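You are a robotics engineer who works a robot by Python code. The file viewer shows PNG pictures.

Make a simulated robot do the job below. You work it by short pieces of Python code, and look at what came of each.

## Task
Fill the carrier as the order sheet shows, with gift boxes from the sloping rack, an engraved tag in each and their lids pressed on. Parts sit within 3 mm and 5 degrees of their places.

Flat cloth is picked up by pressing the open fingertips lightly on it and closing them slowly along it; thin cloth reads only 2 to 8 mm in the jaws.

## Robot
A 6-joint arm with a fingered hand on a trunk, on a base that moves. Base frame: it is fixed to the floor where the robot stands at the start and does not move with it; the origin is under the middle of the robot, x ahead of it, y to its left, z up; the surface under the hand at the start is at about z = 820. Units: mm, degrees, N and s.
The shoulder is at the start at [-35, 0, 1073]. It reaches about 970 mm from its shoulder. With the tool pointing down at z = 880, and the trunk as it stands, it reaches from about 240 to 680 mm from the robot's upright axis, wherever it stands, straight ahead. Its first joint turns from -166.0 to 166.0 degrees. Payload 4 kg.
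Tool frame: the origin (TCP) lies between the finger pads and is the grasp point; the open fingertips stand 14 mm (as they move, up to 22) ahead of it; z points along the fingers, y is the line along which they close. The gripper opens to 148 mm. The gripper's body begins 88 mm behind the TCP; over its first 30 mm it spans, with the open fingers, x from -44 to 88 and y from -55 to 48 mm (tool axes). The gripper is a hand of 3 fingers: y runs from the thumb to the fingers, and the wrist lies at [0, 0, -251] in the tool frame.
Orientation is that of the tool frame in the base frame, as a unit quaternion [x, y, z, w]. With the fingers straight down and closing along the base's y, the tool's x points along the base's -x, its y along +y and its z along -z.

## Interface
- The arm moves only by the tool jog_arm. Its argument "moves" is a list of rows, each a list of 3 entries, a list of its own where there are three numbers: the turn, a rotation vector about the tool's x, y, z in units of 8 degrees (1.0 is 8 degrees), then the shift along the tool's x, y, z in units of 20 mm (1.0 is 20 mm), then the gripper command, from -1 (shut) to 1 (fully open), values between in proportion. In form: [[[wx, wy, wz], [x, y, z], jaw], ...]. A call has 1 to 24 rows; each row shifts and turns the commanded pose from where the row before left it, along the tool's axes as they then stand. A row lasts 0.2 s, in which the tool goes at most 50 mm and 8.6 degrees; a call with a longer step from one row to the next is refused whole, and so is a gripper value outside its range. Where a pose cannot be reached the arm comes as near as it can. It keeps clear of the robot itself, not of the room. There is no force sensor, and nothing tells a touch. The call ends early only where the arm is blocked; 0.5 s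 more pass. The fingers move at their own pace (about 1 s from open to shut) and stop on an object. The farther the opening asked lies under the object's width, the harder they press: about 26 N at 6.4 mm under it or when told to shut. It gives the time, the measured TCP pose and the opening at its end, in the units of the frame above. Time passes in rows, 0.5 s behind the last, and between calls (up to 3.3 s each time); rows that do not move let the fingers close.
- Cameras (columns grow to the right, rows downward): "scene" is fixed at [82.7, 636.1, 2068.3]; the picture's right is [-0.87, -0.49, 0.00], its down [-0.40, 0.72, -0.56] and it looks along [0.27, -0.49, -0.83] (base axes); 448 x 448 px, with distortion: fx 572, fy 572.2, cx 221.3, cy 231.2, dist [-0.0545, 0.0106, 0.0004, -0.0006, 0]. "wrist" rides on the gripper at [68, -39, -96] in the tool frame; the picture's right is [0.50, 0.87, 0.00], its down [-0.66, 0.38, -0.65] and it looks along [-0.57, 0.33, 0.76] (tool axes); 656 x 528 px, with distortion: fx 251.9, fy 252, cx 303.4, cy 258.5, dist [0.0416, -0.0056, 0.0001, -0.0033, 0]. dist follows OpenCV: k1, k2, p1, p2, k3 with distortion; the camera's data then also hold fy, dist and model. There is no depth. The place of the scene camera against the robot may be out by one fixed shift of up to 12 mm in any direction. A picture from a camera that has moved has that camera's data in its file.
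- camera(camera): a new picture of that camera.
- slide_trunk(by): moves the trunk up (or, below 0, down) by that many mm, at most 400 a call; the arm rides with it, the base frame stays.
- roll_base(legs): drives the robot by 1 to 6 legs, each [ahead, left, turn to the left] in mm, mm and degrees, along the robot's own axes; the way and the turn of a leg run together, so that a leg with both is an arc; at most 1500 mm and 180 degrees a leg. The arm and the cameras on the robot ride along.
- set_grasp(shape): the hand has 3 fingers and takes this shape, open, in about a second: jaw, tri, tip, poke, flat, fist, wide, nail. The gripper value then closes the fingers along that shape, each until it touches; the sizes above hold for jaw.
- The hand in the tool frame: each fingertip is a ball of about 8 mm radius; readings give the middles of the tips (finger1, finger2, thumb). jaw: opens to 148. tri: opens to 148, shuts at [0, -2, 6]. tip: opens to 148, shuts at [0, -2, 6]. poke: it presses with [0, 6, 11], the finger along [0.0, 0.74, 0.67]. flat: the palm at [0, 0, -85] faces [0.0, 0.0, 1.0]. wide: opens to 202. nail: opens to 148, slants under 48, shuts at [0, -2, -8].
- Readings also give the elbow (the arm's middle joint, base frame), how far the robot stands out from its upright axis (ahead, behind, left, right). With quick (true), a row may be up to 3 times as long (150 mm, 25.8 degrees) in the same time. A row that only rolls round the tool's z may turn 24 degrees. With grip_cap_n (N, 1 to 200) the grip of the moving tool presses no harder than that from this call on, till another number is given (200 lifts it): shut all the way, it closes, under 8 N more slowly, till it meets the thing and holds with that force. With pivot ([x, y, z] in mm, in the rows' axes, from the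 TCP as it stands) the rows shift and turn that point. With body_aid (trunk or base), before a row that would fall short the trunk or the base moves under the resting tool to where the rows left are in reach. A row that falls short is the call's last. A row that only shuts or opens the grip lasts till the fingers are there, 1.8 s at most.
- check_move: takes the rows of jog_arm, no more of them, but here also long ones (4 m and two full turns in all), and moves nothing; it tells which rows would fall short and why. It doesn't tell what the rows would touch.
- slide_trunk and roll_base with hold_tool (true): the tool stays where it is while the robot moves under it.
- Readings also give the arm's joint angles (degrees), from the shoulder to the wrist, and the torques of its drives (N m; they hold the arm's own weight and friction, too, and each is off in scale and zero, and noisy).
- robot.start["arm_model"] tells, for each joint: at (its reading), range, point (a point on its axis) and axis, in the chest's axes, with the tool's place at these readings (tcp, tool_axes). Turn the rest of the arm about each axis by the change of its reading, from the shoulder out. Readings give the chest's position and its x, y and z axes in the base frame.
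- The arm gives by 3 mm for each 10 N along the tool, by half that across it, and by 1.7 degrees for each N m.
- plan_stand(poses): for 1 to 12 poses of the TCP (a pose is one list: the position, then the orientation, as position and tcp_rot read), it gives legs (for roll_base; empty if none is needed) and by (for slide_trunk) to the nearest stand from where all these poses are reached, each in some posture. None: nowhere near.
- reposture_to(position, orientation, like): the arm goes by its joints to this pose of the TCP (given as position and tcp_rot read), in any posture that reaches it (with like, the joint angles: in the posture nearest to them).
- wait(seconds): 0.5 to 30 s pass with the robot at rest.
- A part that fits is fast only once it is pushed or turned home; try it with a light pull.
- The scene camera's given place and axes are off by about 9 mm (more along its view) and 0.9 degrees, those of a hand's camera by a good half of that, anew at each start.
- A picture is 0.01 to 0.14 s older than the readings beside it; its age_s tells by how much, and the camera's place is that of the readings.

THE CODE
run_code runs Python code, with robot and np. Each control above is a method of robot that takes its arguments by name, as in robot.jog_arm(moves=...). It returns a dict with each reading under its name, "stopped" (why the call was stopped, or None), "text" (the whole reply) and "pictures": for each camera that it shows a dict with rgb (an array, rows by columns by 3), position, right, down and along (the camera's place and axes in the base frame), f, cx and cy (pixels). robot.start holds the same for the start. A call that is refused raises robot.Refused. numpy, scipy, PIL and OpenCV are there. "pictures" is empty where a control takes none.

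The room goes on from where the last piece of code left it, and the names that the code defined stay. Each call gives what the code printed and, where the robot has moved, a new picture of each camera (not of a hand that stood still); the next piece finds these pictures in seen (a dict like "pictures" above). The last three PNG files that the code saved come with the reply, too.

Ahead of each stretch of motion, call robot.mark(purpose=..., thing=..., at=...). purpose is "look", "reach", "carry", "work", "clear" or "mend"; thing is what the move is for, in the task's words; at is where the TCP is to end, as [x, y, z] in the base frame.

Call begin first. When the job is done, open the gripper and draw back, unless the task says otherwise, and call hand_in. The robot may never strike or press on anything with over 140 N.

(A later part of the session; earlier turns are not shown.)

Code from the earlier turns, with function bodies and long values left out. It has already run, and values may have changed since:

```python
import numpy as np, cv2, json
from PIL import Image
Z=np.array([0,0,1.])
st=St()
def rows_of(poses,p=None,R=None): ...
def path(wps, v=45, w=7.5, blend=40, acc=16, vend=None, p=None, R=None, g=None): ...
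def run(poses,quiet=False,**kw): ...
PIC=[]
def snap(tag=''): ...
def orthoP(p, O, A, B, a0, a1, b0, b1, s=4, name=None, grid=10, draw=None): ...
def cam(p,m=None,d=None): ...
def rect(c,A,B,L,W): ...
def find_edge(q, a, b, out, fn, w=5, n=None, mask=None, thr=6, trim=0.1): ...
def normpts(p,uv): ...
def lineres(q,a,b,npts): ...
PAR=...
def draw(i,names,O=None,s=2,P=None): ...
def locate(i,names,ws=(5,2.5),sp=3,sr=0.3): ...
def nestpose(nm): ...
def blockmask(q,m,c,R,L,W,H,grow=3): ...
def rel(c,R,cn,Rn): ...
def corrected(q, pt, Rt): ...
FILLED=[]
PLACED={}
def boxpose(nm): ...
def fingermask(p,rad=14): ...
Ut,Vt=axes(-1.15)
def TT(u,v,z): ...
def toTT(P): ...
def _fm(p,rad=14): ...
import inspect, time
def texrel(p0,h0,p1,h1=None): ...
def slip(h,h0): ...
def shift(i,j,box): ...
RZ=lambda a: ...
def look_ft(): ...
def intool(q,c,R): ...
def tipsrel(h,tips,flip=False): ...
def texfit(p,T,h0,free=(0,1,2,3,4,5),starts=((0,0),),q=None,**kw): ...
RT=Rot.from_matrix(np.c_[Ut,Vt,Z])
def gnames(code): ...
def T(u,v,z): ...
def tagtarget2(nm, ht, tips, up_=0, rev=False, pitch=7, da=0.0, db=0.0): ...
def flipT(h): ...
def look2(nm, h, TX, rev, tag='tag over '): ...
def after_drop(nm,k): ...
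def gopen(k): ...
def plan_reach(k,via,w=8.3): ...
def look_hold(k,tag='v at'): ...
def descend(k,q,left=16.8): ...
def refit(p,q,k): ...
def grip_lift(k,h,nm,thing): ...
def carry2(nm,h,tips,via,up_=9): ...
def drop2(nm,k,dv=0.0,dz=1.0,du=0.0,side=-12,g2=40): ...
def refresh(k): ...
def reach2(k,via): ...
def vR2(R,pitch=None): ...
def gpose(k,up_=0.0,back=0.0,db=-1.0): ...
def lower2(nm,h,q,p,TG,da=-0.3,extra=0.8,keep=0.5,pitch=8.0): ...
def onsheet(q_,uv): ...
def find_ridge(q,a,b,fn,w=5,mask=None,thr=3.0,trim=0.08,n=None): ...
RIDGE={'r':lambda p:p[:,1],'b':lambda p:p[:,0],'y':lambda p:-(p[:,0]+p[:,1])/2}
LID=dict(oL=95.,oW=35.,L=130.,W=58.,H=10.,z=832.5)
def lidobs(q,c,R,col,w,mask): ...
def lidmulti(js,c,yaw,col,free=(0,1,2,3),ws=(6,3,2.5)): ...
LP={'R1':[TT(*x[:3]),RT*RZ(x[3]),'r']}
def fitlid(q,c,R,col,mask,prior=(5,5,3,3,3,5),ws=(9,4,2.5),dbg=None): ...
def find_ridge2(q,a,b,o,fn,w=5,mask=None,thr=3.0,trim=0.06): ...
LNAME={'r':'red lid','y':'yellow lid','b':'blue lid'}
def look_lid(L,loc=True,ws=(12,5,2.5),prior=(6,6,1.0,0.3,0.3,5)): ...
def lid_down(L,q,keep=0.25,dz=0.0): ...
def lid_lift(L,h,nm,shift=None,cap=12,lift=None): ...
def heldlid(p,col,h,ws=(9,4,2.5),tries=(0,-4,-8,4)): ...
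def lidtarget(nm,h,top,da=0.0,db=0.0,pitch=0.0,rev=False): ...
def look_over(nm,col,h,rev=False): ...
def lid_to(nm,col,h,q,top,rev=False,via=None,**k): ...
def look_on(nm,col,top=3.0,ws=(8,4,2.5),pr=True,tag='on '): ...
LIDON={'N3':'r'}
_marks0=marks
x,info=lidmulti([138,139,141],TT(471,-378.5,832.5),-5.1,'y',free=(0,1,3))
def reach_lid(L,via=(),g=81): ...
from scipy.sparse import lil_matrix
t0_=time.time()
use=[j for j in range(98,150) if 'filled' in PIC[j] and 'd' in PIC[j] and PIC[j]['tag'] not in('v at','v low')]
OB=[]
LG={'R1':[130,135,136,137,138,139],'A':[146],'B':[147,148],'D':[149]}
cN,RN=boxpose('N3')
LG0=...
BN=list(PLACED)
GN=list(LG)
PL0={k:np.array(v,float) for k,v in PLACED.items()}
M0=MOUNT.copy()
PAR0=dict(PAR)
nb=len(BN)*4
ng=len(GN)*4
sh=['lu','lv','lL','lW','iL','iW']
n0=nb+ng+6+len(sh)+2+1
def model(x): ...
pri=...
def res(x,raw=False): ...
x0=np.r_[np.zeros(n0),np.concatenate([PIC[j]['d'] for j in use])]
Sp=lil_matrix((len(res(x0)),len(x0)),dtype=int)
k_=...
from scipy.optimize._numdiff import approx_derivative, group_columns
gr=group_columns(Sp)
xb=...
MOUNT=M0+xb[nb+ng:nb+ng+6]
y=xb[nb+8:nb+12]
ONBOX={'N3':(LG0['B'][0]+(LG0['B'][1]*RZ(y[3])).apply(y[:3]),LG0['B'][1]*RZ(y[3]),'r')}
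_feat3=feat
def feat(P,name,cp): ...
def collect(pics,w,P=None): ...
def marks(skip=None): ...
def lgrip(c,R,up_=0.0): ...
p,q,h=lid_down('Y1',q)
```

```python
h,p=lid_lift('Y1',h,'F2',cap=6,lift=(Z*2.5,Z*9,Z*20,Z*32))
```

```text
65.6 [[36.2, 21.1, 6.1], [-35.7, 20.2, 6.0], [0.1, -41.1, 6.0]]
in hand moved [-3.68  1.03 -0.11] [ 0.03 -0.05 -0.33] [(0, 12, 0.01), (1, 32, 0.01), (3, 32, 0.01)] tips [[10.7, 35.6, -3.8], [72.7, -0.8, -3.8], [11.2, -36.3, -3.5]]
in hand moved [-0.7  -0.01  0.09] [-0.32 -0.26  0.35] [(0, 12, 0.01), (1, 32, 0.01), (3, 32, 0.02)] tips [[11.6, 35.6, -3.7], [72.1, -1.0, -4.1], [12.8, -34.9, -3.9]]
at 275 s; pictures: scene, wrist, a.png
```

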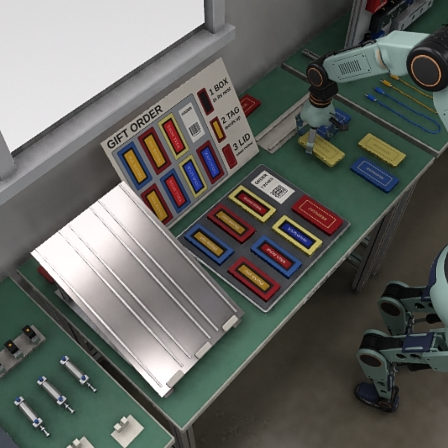

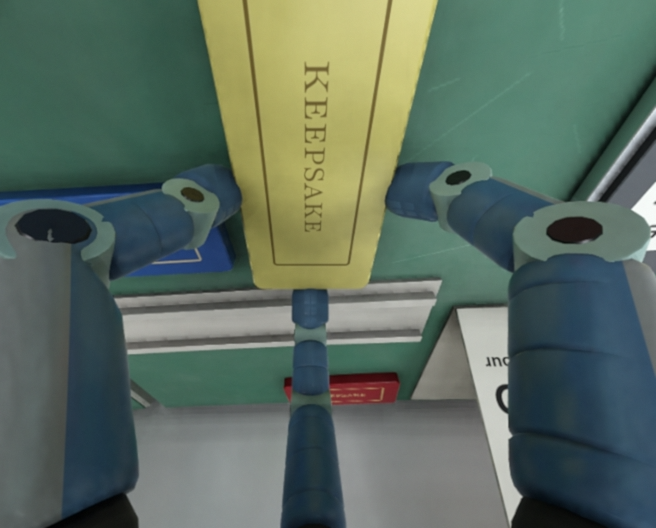

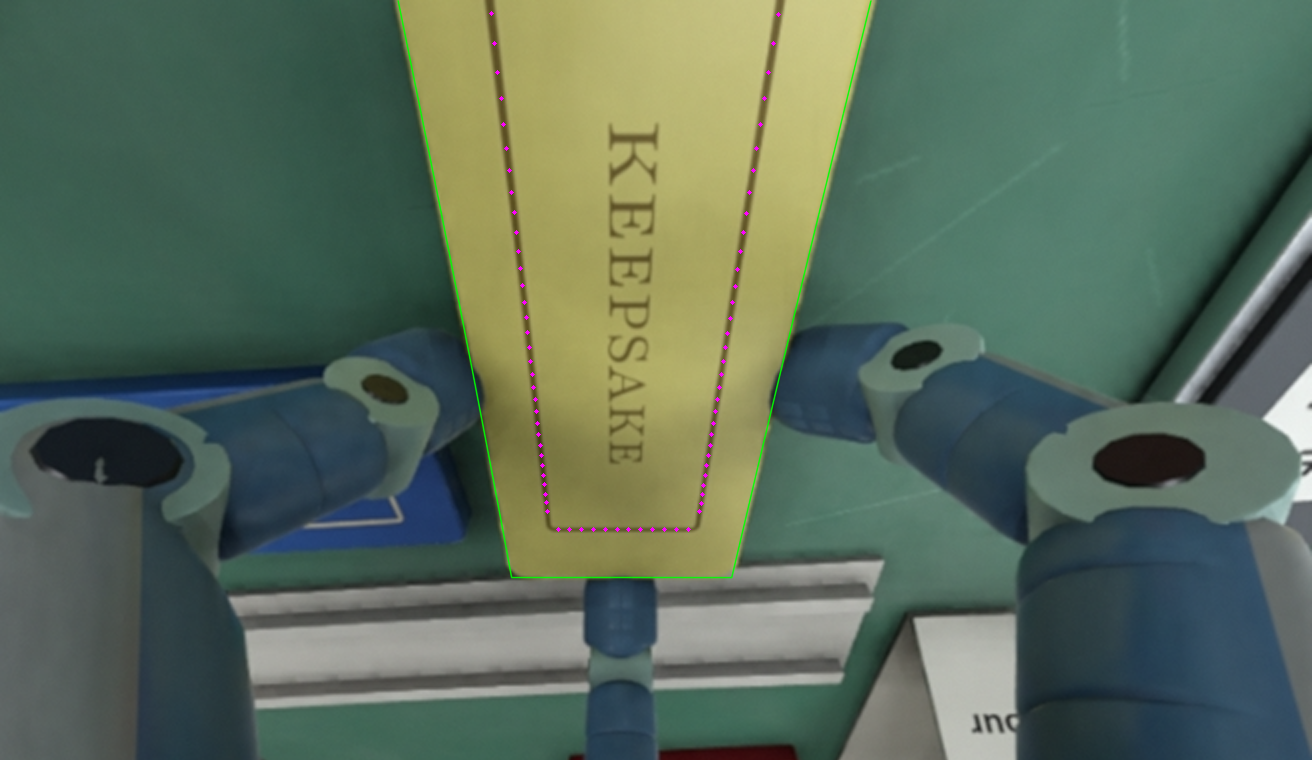

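```python
def look_over(nm,col,h,rev=False):
    p=snap('lid over '+nm); h=heldlid(p,col,h,ws=(6,2.5)); p['held']=h+(LID['L'],LID['W'],LID['H']); p['filled']=list(FILLED)
    q=locate(len(PIC)-1,marks(nm),sp=1.3,sr=0.2); c,R=boxpose(nm); R=R*RZ(180) if rev else R; cw,Rw=q['t']+q['R'].apply(h[0]),q['R']*h[1]
    print('seen',[(o[1],o[2],len(o[3])) for o in collect({len(PIC)-1:marks(nm)},2.5)],'d',p['d'].round(2))
    print('lid vs box',rel(cw,Rw,c,R),'ends',[R.inv().apply(cw+Rw.apply([a,0,0])-c).round(1).tolist() for a in (65,-65)],'true-cmd',toTT(q['t']-st.p).round(2),(q['R']*st.R.inv()).as_rotvec(degrees=True).round(2),st.last['joint torques'])
    return h,q,p
def carry_lid(nm,col,h,via,rev=False,top=18.0):
    pp,RR=lidtarget(nm,h,top,rev=rev); ps=path([(a,b,0) for a,b in via]+[(pp+Z*15,RR,0),(pp,RR,0,8)],v=42,w=7.5,blend=35,acc=11,vend=2.5)
    t_=robot.check_move(moves=rows_of(ps[:24]))['text']; assert t_.startswith('every row'),t_
    run(ps,True); return look_over(nm,col,h,rev)
h,q,p=carry_lid('F2','y',h,[(st.p+Z*14+Vt*25,st.R)])
```

```text
in hand moved [-0.43 -0.41 -0.1 ] [ 0.17 -0.23  0.47] [(0, 12, 0.01), (1, 31, 0.02), (3, 31, 0.01)] tips [[12.6, 35.1, -3.3], [72.0, -1.5, -3.5], [11.6, -36.4, -2.7]]
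seen [('label', 1, 12), ('label', 3, 14), ('pF1', 1, 13), ('pF1', 3, 16)] d [ 0.06  0.16 -0.84 -0.03  0.04 -0.01]
lid vs box (array([-1.56, -0.38, 16.78]), array([ 0.06, -0.27,  0.32])) ends [[63.4, -0.0, 17.1], [-66.6, -0.7, 16.5]] true-cmd [-1.13 -0.05 -1.09] [-0.12 -0.01 -0.15] [-0.62, -21.37, 0.19, -6.54, 0.1, -0.06, 0.0]
at 278 s; pictures: scene, wrist, a.png
```

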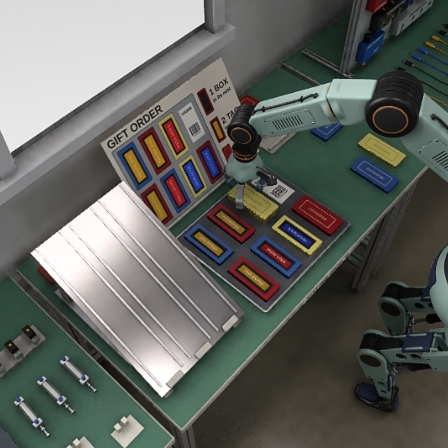

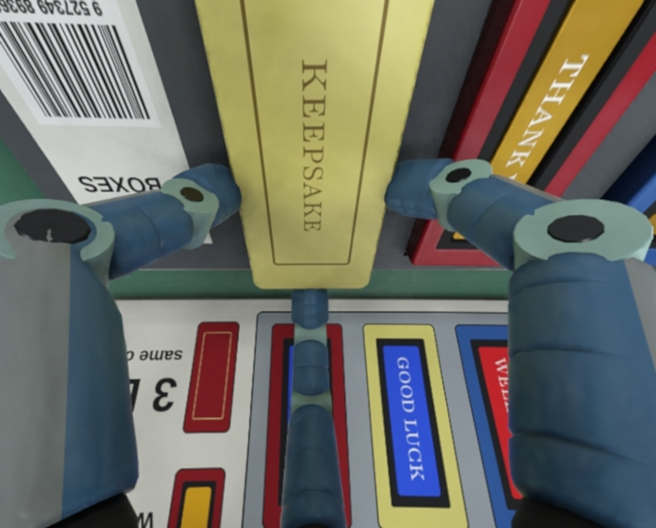

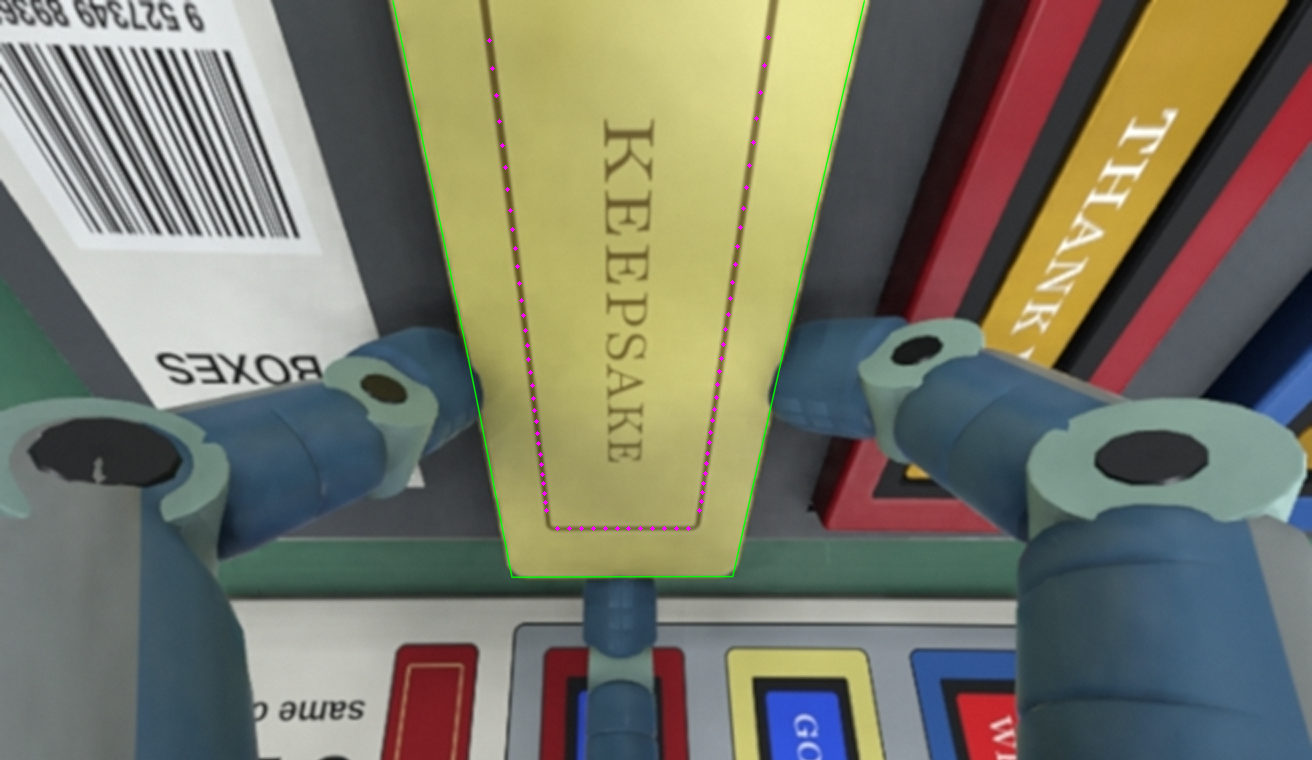

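```python
_fingermask0=fingermask
VM=np.zeros((528,656),np.uint8)
for poly in ([(0,198),(60,196),(90,203),(160,183),(165,176),(205,160),(246,168),(246,205),(218,235),(197,252),(114,280),(142,490),(142,528),(0,528)],[(383,175),(400,156),(497,155),(497,176),(560,198),(656,196),(656,528),(504,528),(504,270),(443,233),(383,220)],[(288,280),(333,280),(347,528),(281,528)]):
    cv2.fillPoly(VM,[np.array(poly,np.int32)],1)
VM=cv2.dilate(VM,np.ones((7,7),np.uint8))
def fingermask(p):
    if p['tag'].startswith('lid over'):
        m=VM.copy(); q=cam(p); c,R,L,W,H=p['held']; blockmask(q,m,q['t']+q['R'].apply(c),q['R']*R,L+3,W+4,H); return m
    return _fingermask0(p)
h,q,p=look_over('F2','y',h)
im=draw(len(PIC)-1,marks('F2'),collect({len(PIC)-1:marks('F2')},2.5)); Image.fromarray(im[:700]).save('a.png')
cl=feat(PAR,'label',np.zeros(3))[0]; cl=(cl[0][0]+cl[2][0])/2
ims=[orthoP(cam(PIC[j]),Z*cl[2],Ut,Vt,430,550,-232,-160,7,None,grid=10) for j in (95,130,149,len(PIC)-1)]
Image.fromarray(np.hstack(ims)).save('b.png')
```

```text
in hand moved [-0.  0.  0.] [-0.01 -0.   -0.  ] [(0, 12, 0.01), (1, 31, 0.02), (3, 31, 0.02)] tips [[12.6, 35.1, -3.3], [72.0, -1.5, -3.5], [11.6, -36.4, -2.7]]
seen [('label', 1, 11), ('label', 3, 14), ('pF1', 0, 11), ('pF1', 1, 14), ('pF1', 3, 15)] d [ 0.17  0.11 -0.85 -0.03  0.04 -0.03]
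lid vs box (array([-1.44, -0.39, 16.77]), array([ 0.05, -0.27,  0.3 ])) ends [[63.6, -0.0, 17.1], [-66.4, -0.7, 16.5]] true-cmd [-1.01 -0.07 -1.1 ] [-0.12 -0.01 -0.17] [-0.62, -21.37, 0.19, -6.54, 0.1, -0.06, 0.0]
at 278 s; pictures: a.png
```

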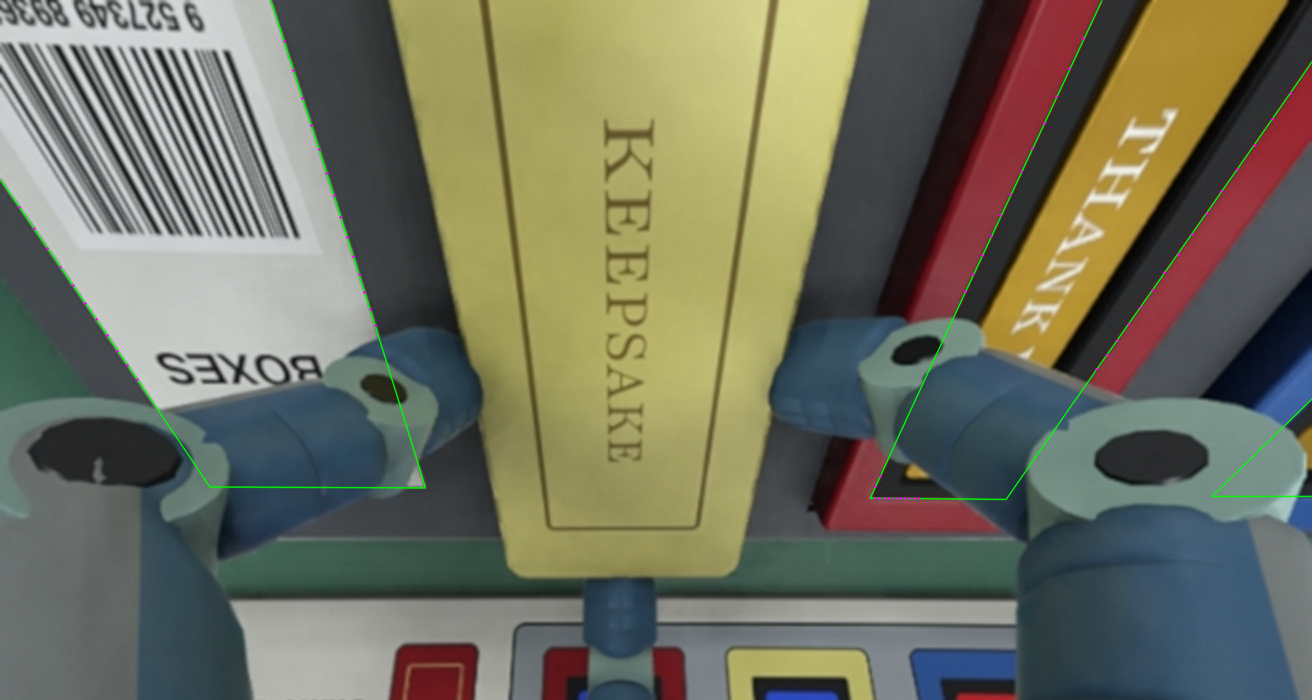

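```python
h,q,p=lid_to('F2','y',h,q,13.2)
```

```text
move [ 1.4  0.2 -3.7]
in hand moved [-0.02  0.    0.  ] [-0.01 -0.01 -0.  ] [(0, 12, 0.02), (1, 31, 0.01), (3, 31, 0.01)] tips [[12.6, 35.1, -3.3], [72.0, -1.5, -3.5], [11.7, -36.4, -2.7]]
seen [('label', 1, 10), ('label', 3, 14), ('pF1', 0, 10), ('pF1', 1, 14), ('pF1', 3, 13)] d [-0.42 -0.06  0.45 -0.08  0.07  0.01]
lid vs box (array([-0.16, -0.82, 13.36]), array([-0.27,  0.09,  0.24])) ends [[64.8, -0.5, 13.3], [-65.2, -1.1, 13.5]] true-cmd [-1.14 -0.75 -0.99] [-0.35  0.14  0.08] [-0.68, -21.3, 0.13, -6.67, 0.08, 0.12, 0.02]
at 279 s; pictures: scene, wrist, a.png
```

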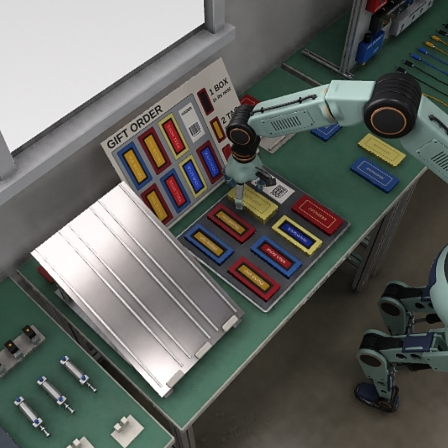

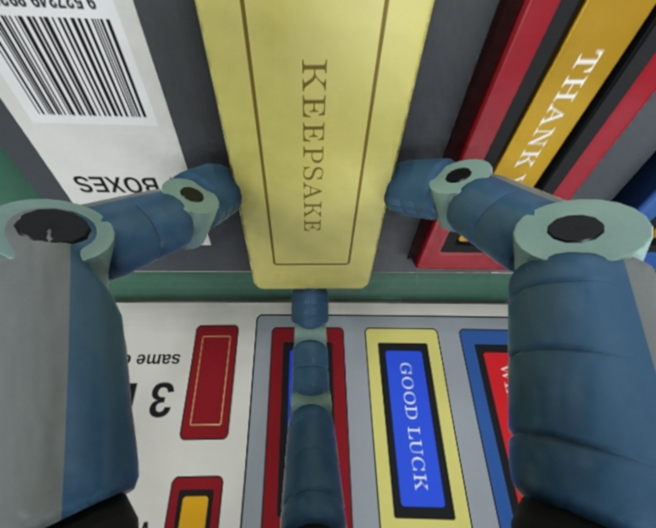

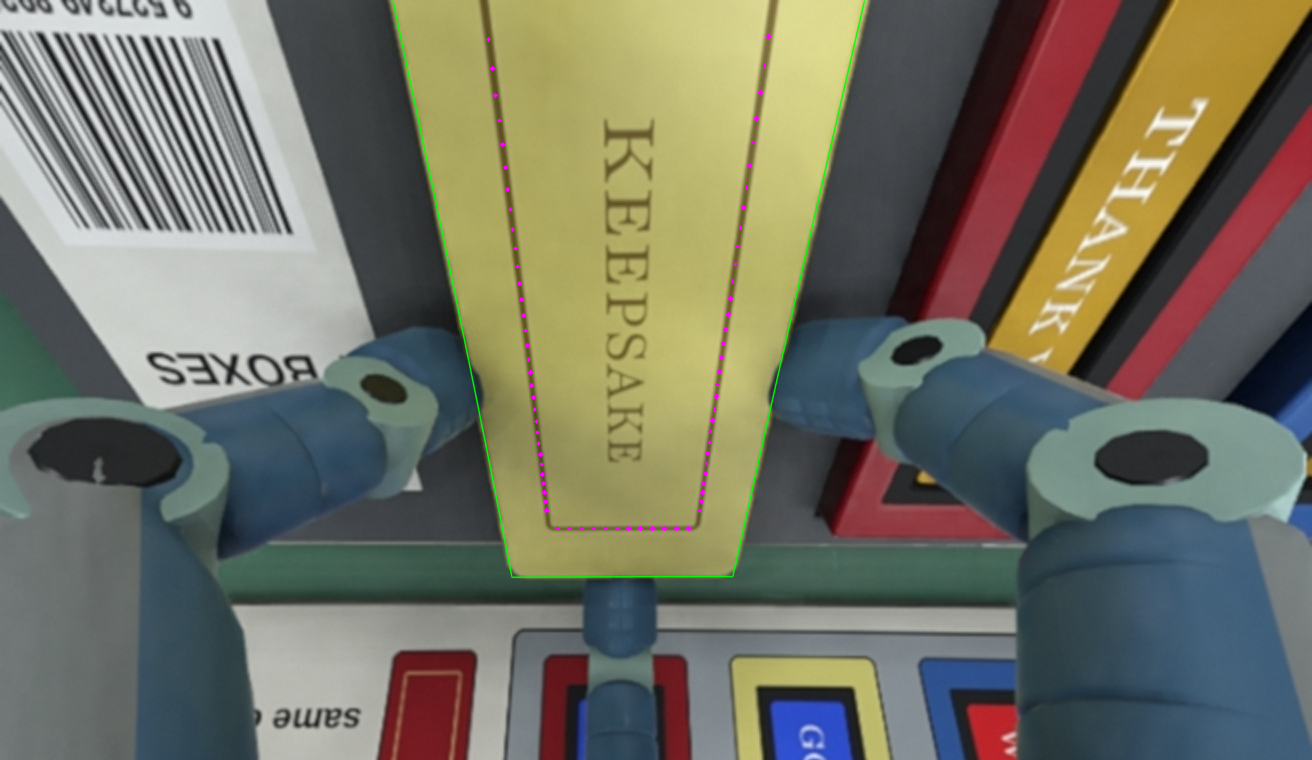

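```python
def lid_on(nm,col,h,q,rev=False,top=3.7):
    pp,RR=corrected(q,*lidtarget(nm,h,top,rev=rev)); dz=(st.p-pp)[2]; print('move',toTT(pp-st.p).round(1))
    run([(pp+Z*z_,RR,0) for z_ in (dz-0.3,dz-1.6,dz-3.2,dz*0.45,dz*0.2,0)],True); print(st.last['fingertips'])
    return look_over(nm,col,h,rev)
h,q,p=lid_on('F2','y',h,q)
```

```text
move [ 0.2  0.7 -9.6]
[[35.6, 20.6, 5.6], [-33.9, 19.4, 6.3], [0.1, -41.5, 5.0]]
in hand moved [0.08 0.06 0.42] [-0.2   1.39 -0.13] [(0, 12, 0.01), (1, 31, 0.01), (3, 31, 0.01)] tips [[12.5, 35.1, -3.3], [71.9, -1.0, -3.4], [11.7, -36.4, -3.0]]
seen [('label', 1, 5), ('label', 3, 13), ('pF1', 0, 15), ('pF1', 1, 13), ('pF1', 3, 11)] d [-0.44 -0.03 -0.41 -0.06  0.08  0.03]
lid vs box (array([0.51, 0.61, 4.75]), array([ 0.01,  1.48, -0.23])) ends [[65.5, 0.3, 3.1], [-64.5, 0.9, 6.4]] true-cmd [-0.72 -0.26 -0.42] [-0.12  0.18 -0.02] [-0.7, -20.84, 0.13, -6.03, -0.01, -0.12, 0.08]
at 280 s; pictures: scene, wrist, a.png
```

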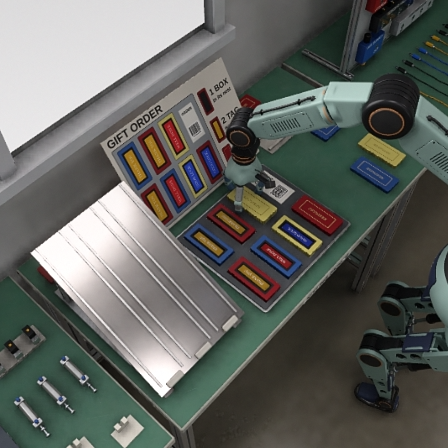

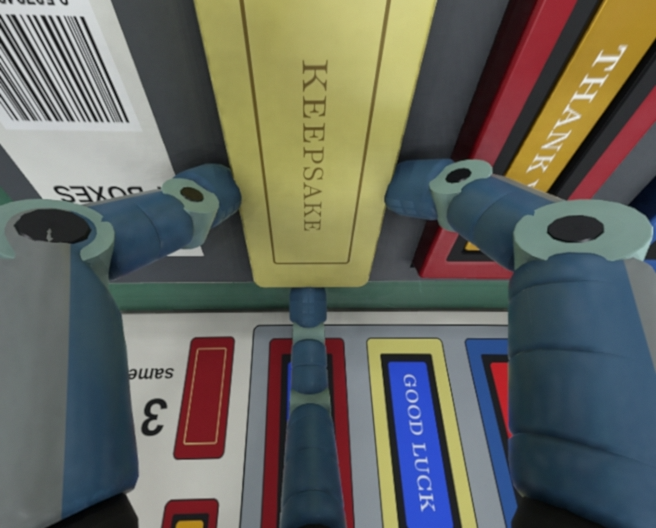

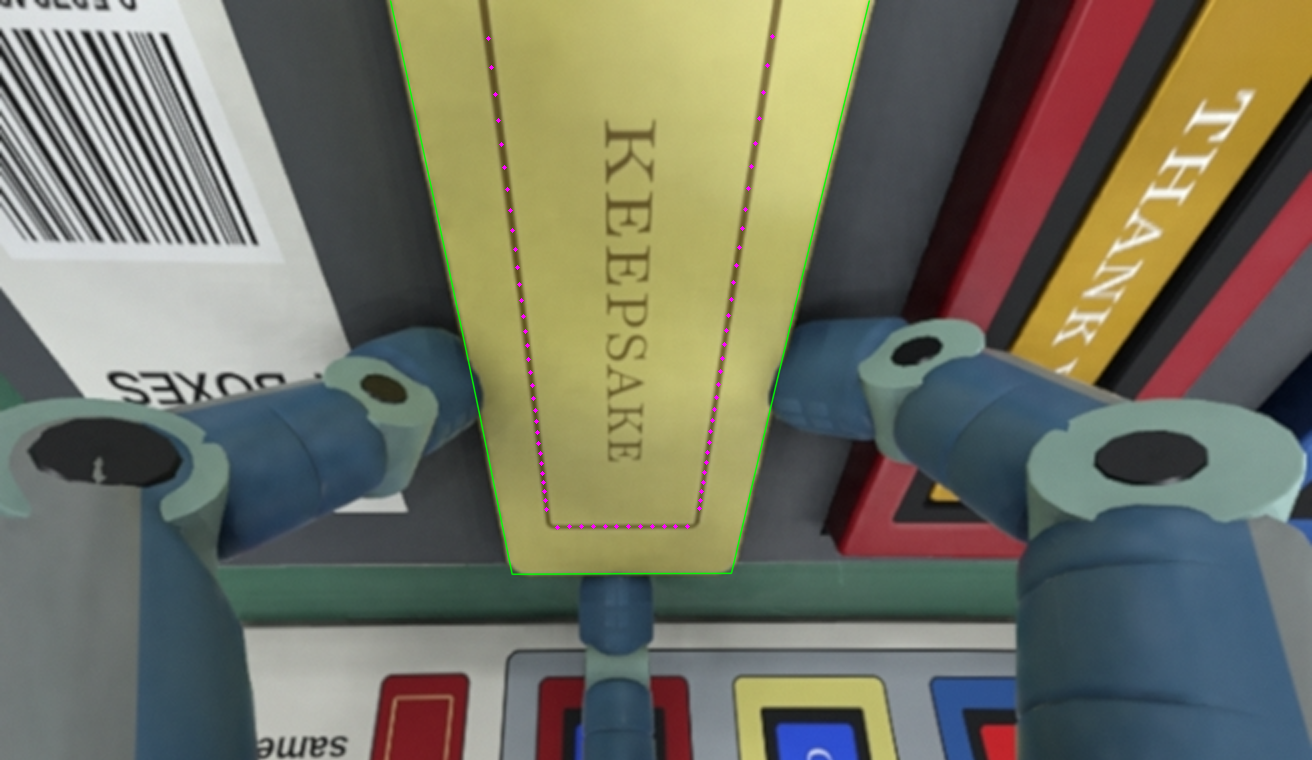

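```python
def look_on(nm,col,top=3.0,ws=(8,4,2.5),tag='on '):
    p=snap(tag+nm); p['filled']=list(FILLED); c,R=boxpose(nm); p['held']=intool(cam(p),c+Z*top,R)+(LID['L'],LID['W'],LID['H'])
    q=locate(len(PIC)-1,marks(nm),sp=1.5,sr=0.25)
    cw,Rw,info=fitlid(q,c+Z*top,R,col,_fm(p,12),prior=(4,4,3,2,2,4),ws=ws,dbg='a.png'); ONBOX[nm]=(cw,Rw,col)
    print(nm,'lid vs box',rel(cw,Rw,c,R),info,'TCP over lid',Rw.inv().apply(q['t']-cw).round(1),'true-cmd',toTT(q['t']-st.p).round(1),st.last['joint torques'])
    return p,q
def over_middle(nm,col,q,rev=False):
    c,R=boxpose(nm); R=R*RZ(180) if rev else R; D=q['t']-st.p; Rp_=vR2(R,0); touch=c+Z*(4.0+13.7)-D*np.array([1,1,0.7])
    robot.mark(purpose='work',thing=LNAME[col],at=(touch-Z*2).round().tolist()); p0=st.p.copy()
    run([(p0,st.R,77)]+path([(p0+Z*20,st.R,77,12),(touch+Z*8,Rp_,26,16),(touch+Z*2.5,Rp_,26,4)],g=77,blend=6,vend=3),True,grip_cap_n=200)
    return look_on(nm,col,4.0)
p,q=over_middle('F2','y',q)
```

```text
F2 lid vs box (array([0.03, 0.47, 4.33]), array([-0.3 ,  0.02, -0.55])) [(1, 16, 0.02), (2, 12, 0.01), (3, 17, 0.01)] TCP over lid [-0.3 -0.4 15.5] true-cmd [-0.9 -0.1 -0.7] [-1.12, -19.99, 0.11, -6.22, 0.07, 0.08, 0.05]
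at 283 s; pictures: scene, wrist, a.png
```

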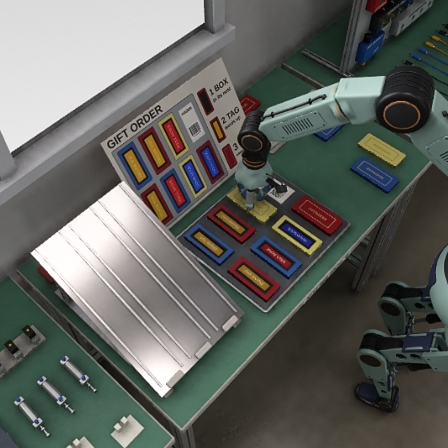

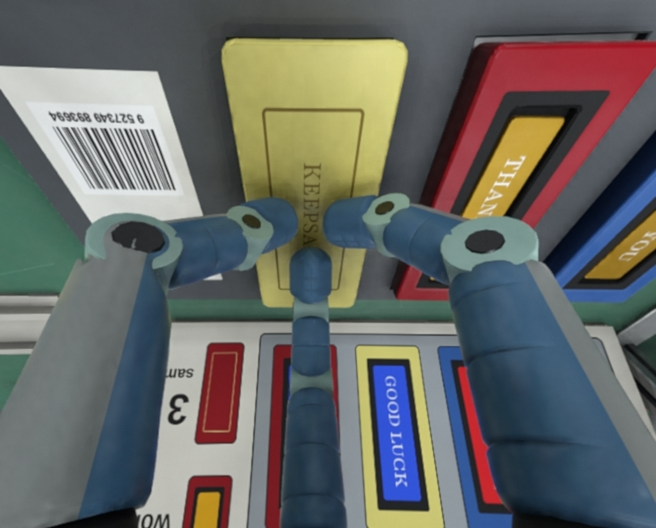

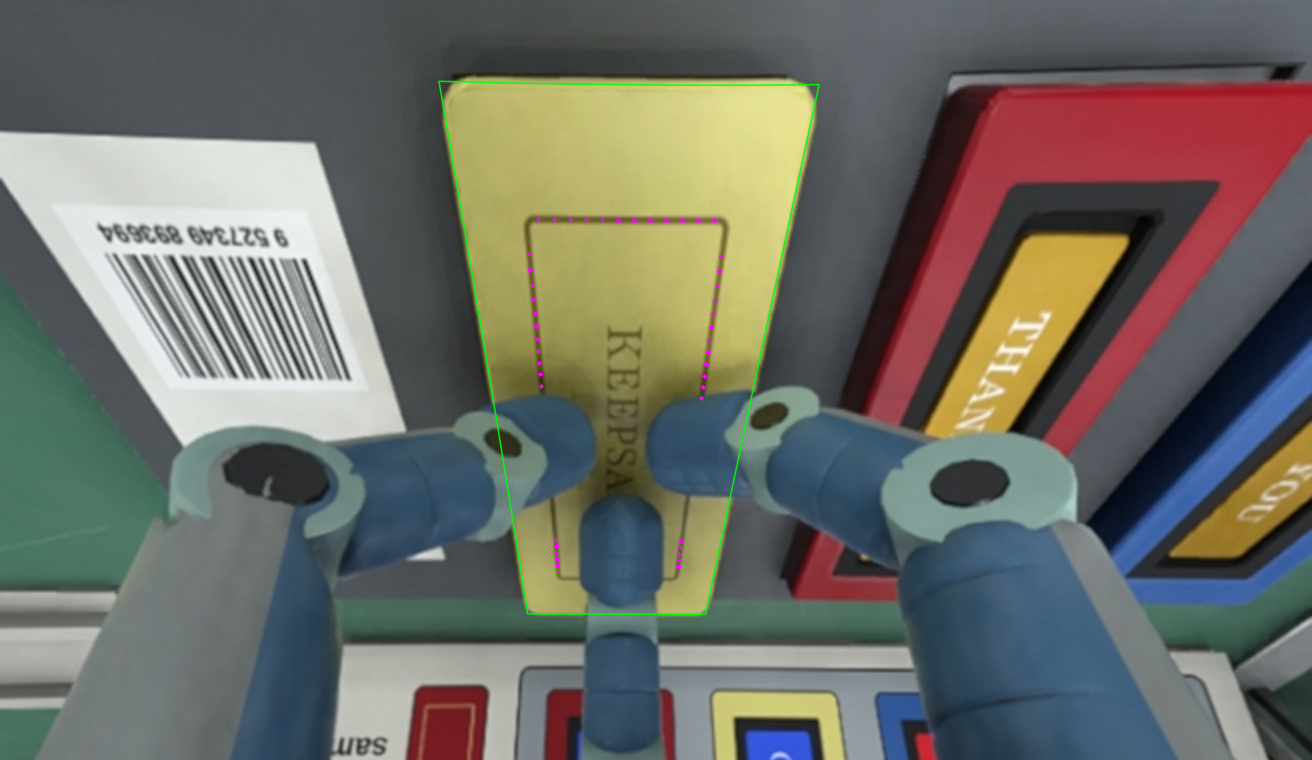

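```python
def press(nm,col,depth=14.5):
    p0=st.p.copy(); TQ0=np.array(st.last['joint torques'])
    run([(p0-Z*z_,st.R,st.g) for z_ in (1.8,4.5,8,11.5,depth,depth)],True)
    p,q=look_on(nm,col,2.5); print('torque change',(np.array(st.last['joint torques'])-TQ0).round(1),st.last['fingertips'])
    robot.mark(purpose='clear',thing=LNAME[col],at=(p0+Z*2).round().tolist())
    run([(p0-Z*z_,st.R,st.g) for z_ in (9,3,-1)],True)
    p,q=look_on(nm,col,2.5); LIDON[nm]=col; return p,q
p,q=press('F2','y')
```

```text
F2 lid vs box (array([-0.18,  0.16,  2.93]), array([-0.3 ,  0.03, -0.55])) [(1, 19, 0.02), (2, 12, 0.02), (3, 20, 0.03)] TCP over lid [ 0.2  0.3 12.9] true-cmd [-0.7  0.3  9.8] [-0.18, -6.94, 0.19, -0.19, 0.1, -0.35, 0.02]
torque change [ 0.9 13.   0.1  6.   0.  -0.4 -0. ] [[17.8, 10.6, 5.2], [-17.8, 10.3, 4.1], [0.2, -19.3, 5.2]]
F2 lid vs box (array([-0.15,  0.18,  3.14]), array([-0.21,  0.04, -0.53])) [(1, 19, 0.02), (2, 12, 0.01), (3, 21, 0.01)] TCP over lid [ 0.1  0.3 16.8] true-cmd [-0.7  0.3 -1.5] [-0.48, -20.49, 0.14, -6.2, 0.1, 0.0, 0.02]
at 285 s; pictures: scene, wrist, a.png
```

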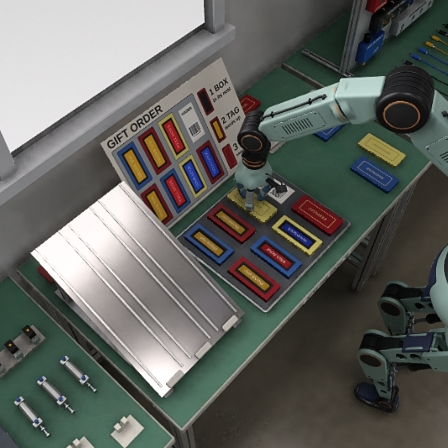

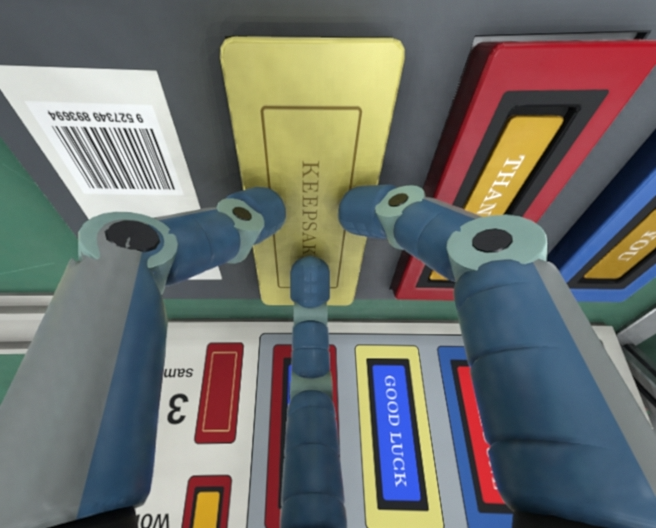

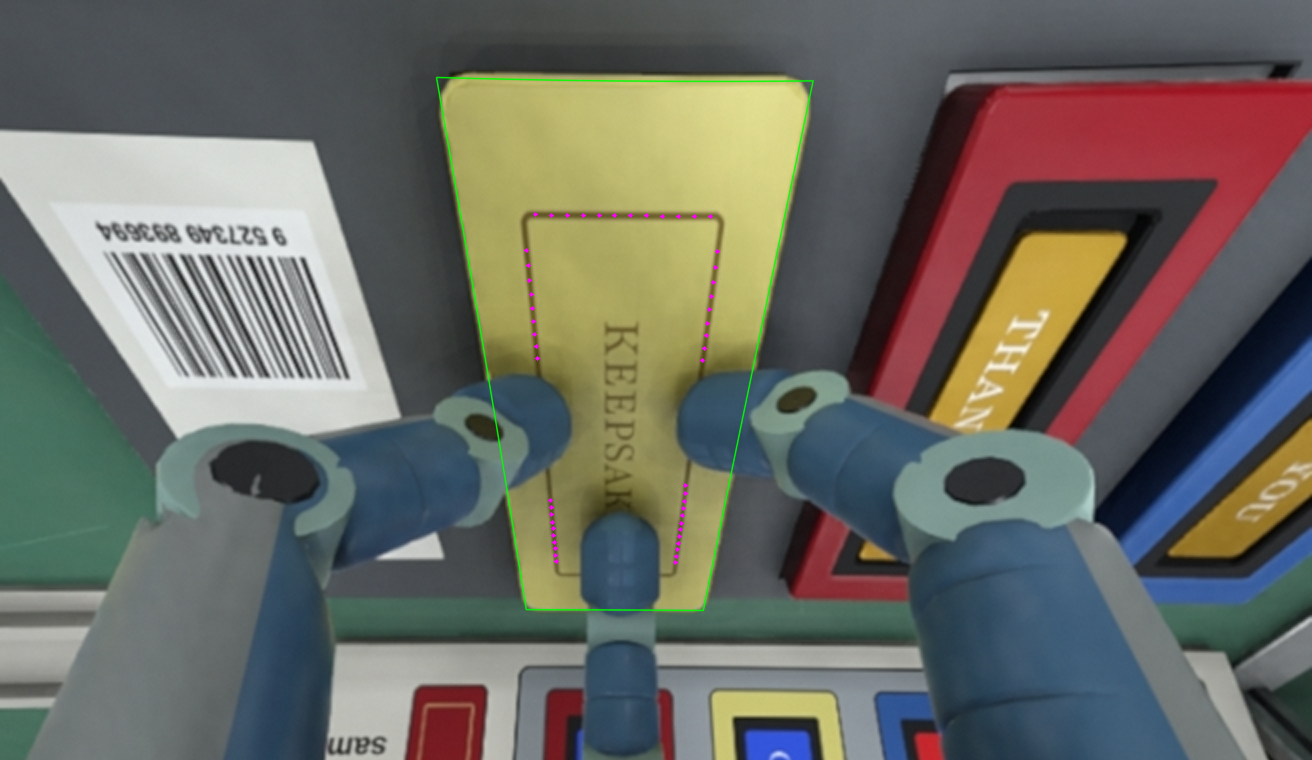

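```python
LP['Y2'][0]=TT(345,-514,833); LP['B1'][0]=TT(309,-424,833); LP['B2'][0]=TT(516,-498,833)
p,q,h=reach_lid('Y2',[(st.p+Z*24-Vt*30-Ut*8,st.R)])
```

```text
Y2 [ 344.5 -515.6  833.2] [-0.01 -0.04 -0.23] [(0, 12, 0.01), (1, 33, 0.03), (3, 33, 0.02)]
TCP in lid [27.33  1.6  20.39] tips [[2.3, 43.2, 14.3], [75.2, 2.1, 14.4], [3.8, -39.8, 14.3]] true-cmd [-1.48 -0.08 -0.43]
at 288 s; pictures: scene, wrist, a.png
```

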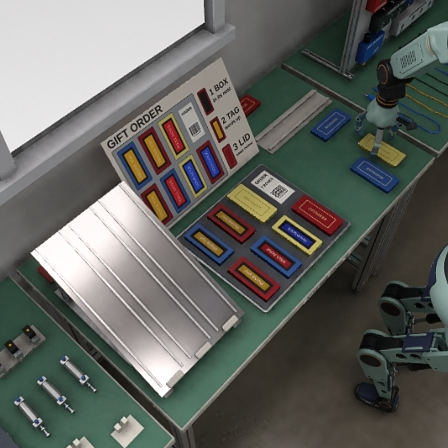

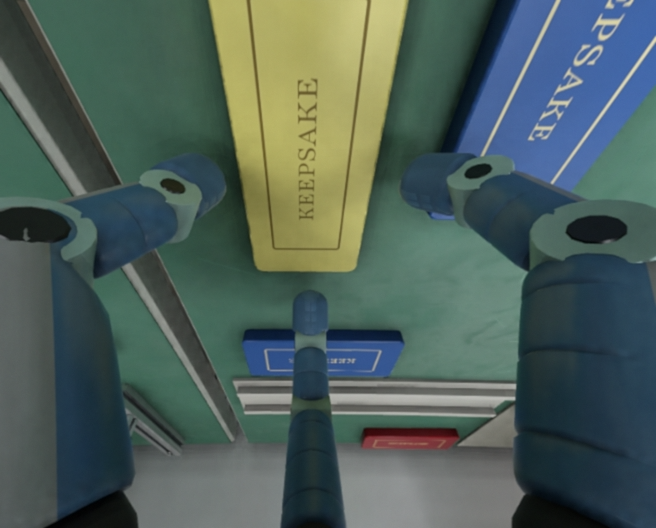

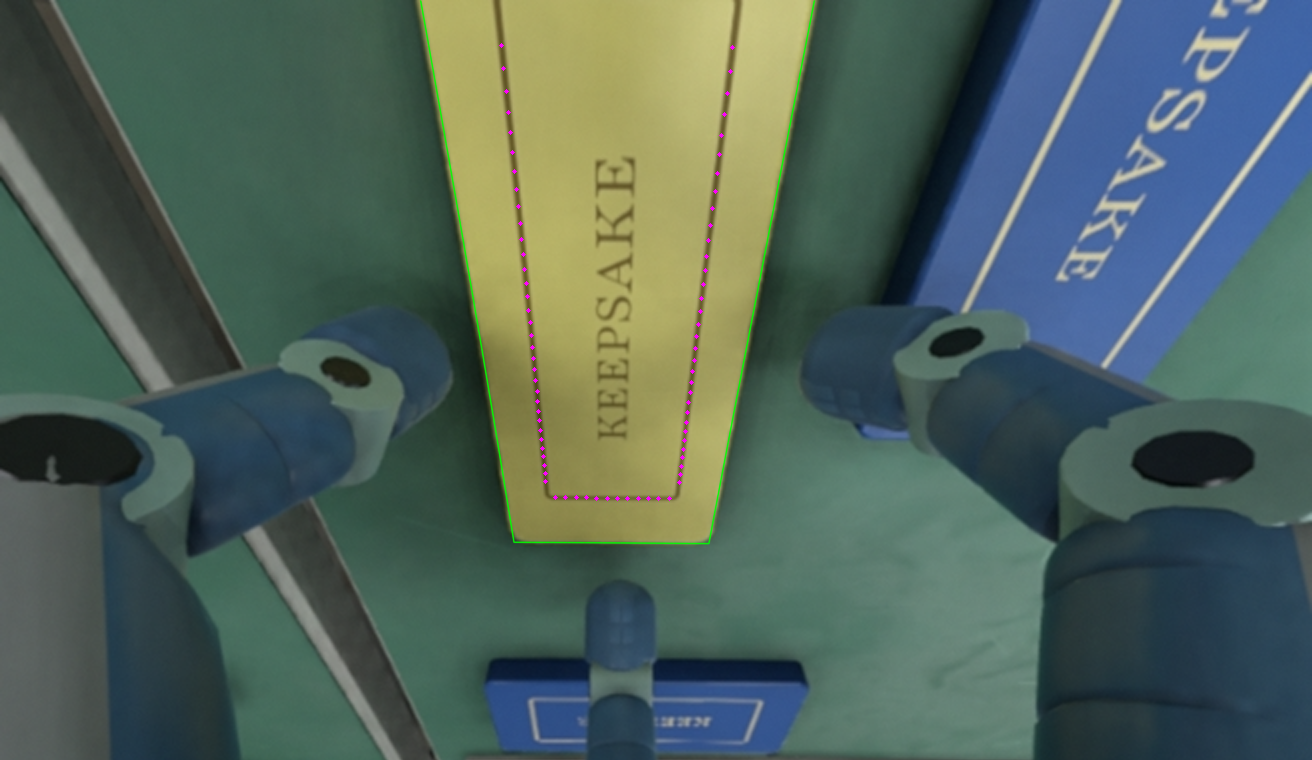

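```python
IB=len(PIC)-1
p,q,h=lid_down('Y2',q)
assert max(t[2] for t in tipsrel(h,p['tips']))<-2.8
h,p=lid_lift('Y2',h,'N2',cap=6,lift=(Z*2.5,Z*9,Z*20,Z*32))
```

```text
[1.9, -15.91, 0.05, -4.4, 0.11, -0.02, -0.03] [[42.3, 23.8, 6.2], [-41.4, 24.1, 5.8], [-0.1, -47.6, 6.2]]
Y2 [ 345.7 -515.9  832.9] [-0.04 -0.06 -0.14] [(0, 12, 0.01), (1, 33, 0.01), (3, 33, 0.02)]
TCP in lid [28.42  0.28  2.69] tips [[3.8, 42.1, -3.8], [76.3, 0.3, -3.1], [4.6, -41.0, -3.3]] true-cmd [ 0.18 -0.07  0.01]
64.5 [[35.2, 22.6, 6.6], [-32.1, 19.1, 6.5], [0.4, -39.3, 6.5]]
in hand moved [-4.33  2.18  0.52] [-0.31 -0.26 -0.31] [(0, 12, 0.02), (1, 31, 0.01), (3, 31, 0.01)] tips [[13.4, 35.4, -4.5], [70.1, -1.1, -4.7], [12.8, -35.6, -4.4]]
in hand moved [-3.19 -0.91 -0.17] [ 0.21 -1.03  1.21] [(0, 12, 0.02), (1, 30, 0.01), (3, 30, 0.02)] tips [[15.9, 34.2, -4.3], [71.5, -2.6, -4.7], [15.2, -35.1, -4.4]]
at 292 s; pictures: scene, wrist, a.png
```

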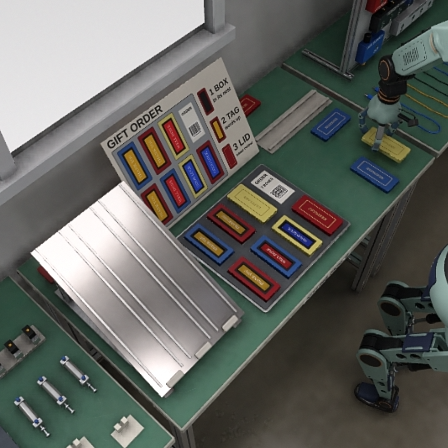

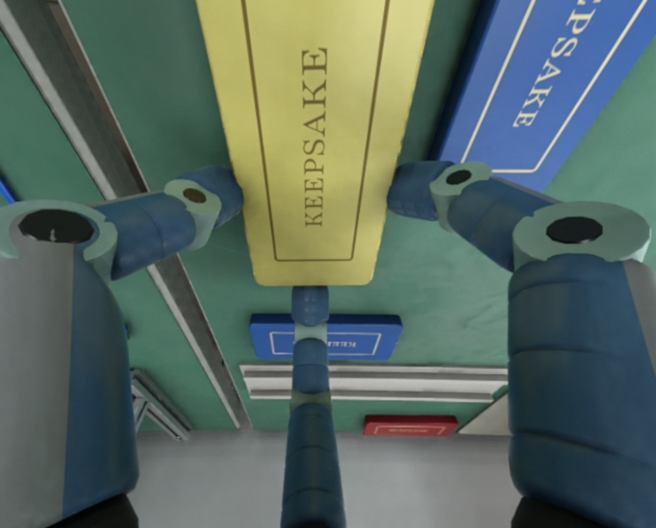

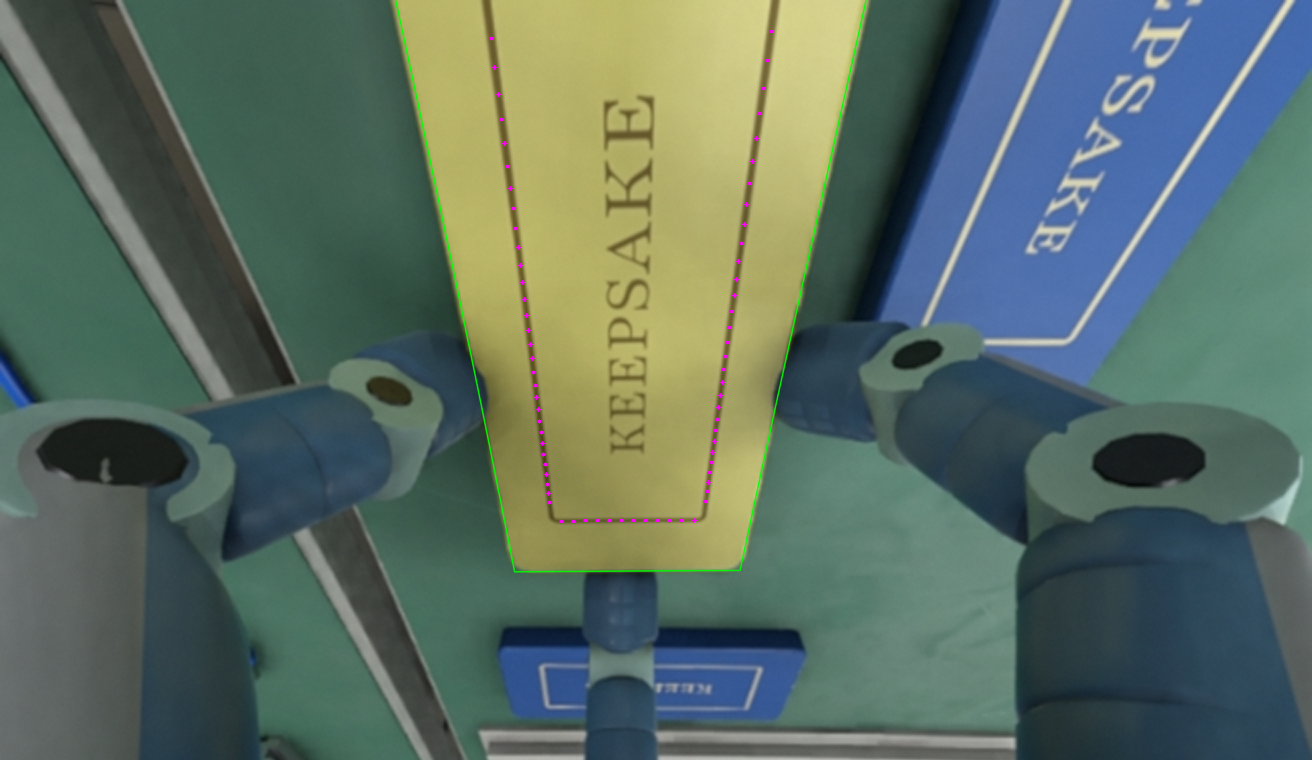

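```python
def carry_lid(nm,col,h,via,rev=False,top=18.0,cap=5):
    pp,RR=lidtarget(nm,h,top,rev=rev); ps=path([(a,b,0) for a,b in via]+[(pp+Z*15,RR,0),(pp,RR,0,8)],v=42,w=7.5,blend=35,acc=11,vend=2.5)
    t_=robot.check_move(moves=rows_of(ps[:24]))['text']; assert t_.startswith('every row'),t_
    run(ps,True,grip_cap_n=cap); print(st.last['fingertips']); return look_over(nm,col,h,rev)
h,q,p=carry_lid('N2','y',h,[(st.p+Z*15+Vt*25,st.R)])
```

```text
[[6.6, 3.9, 8.6], [-7.0, 3.8, 7.4], [-0.7, -7.1, 6.7]]
in hand moved [ 4. -0. -0.] [0. 0. 0.] [] tips [[28.1, 5.1, -7.0], [39.8, -2.0, -6.1], [28.8, -8.0, -5.1]]
Traceback (most recent call last):
  File "code186", line 5, in <module>
    h,q,p=carry_lid('N2','y',h,[(st.p+Z*15+Vt*25,st.R)])
          ~~~~~~~~~^^^^^^^^^^^^^^^^^^^^^^^^^^^^^^^^^^^^^
  File "code186", line 4, in carry_lid
    run(ps,True,grip_cap_n=cap); print(st.last['fingertips']); return look_over(nm,col,h,rev)
                                                                      ~~~~~~~~~^^^^^^^^^^^^^^
  File "code178", line 2, in look_over
    p=snap('lid over '+nm); h=heldlid(p,col,h,ws=(6,2.5)); p['held']=h+(LID['L'],LID['W'],LID['H']); p['filled']=list(FILLED)
                              ~~~~~~~^^^^^^^^^^^^^^^^^^^^
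  File "code163", line 7, in heldlid
    assert ok,'bad fit'
           ^^
AssertionError: bad fit
at 295 s; pictures: scene, wrist, a.png
```

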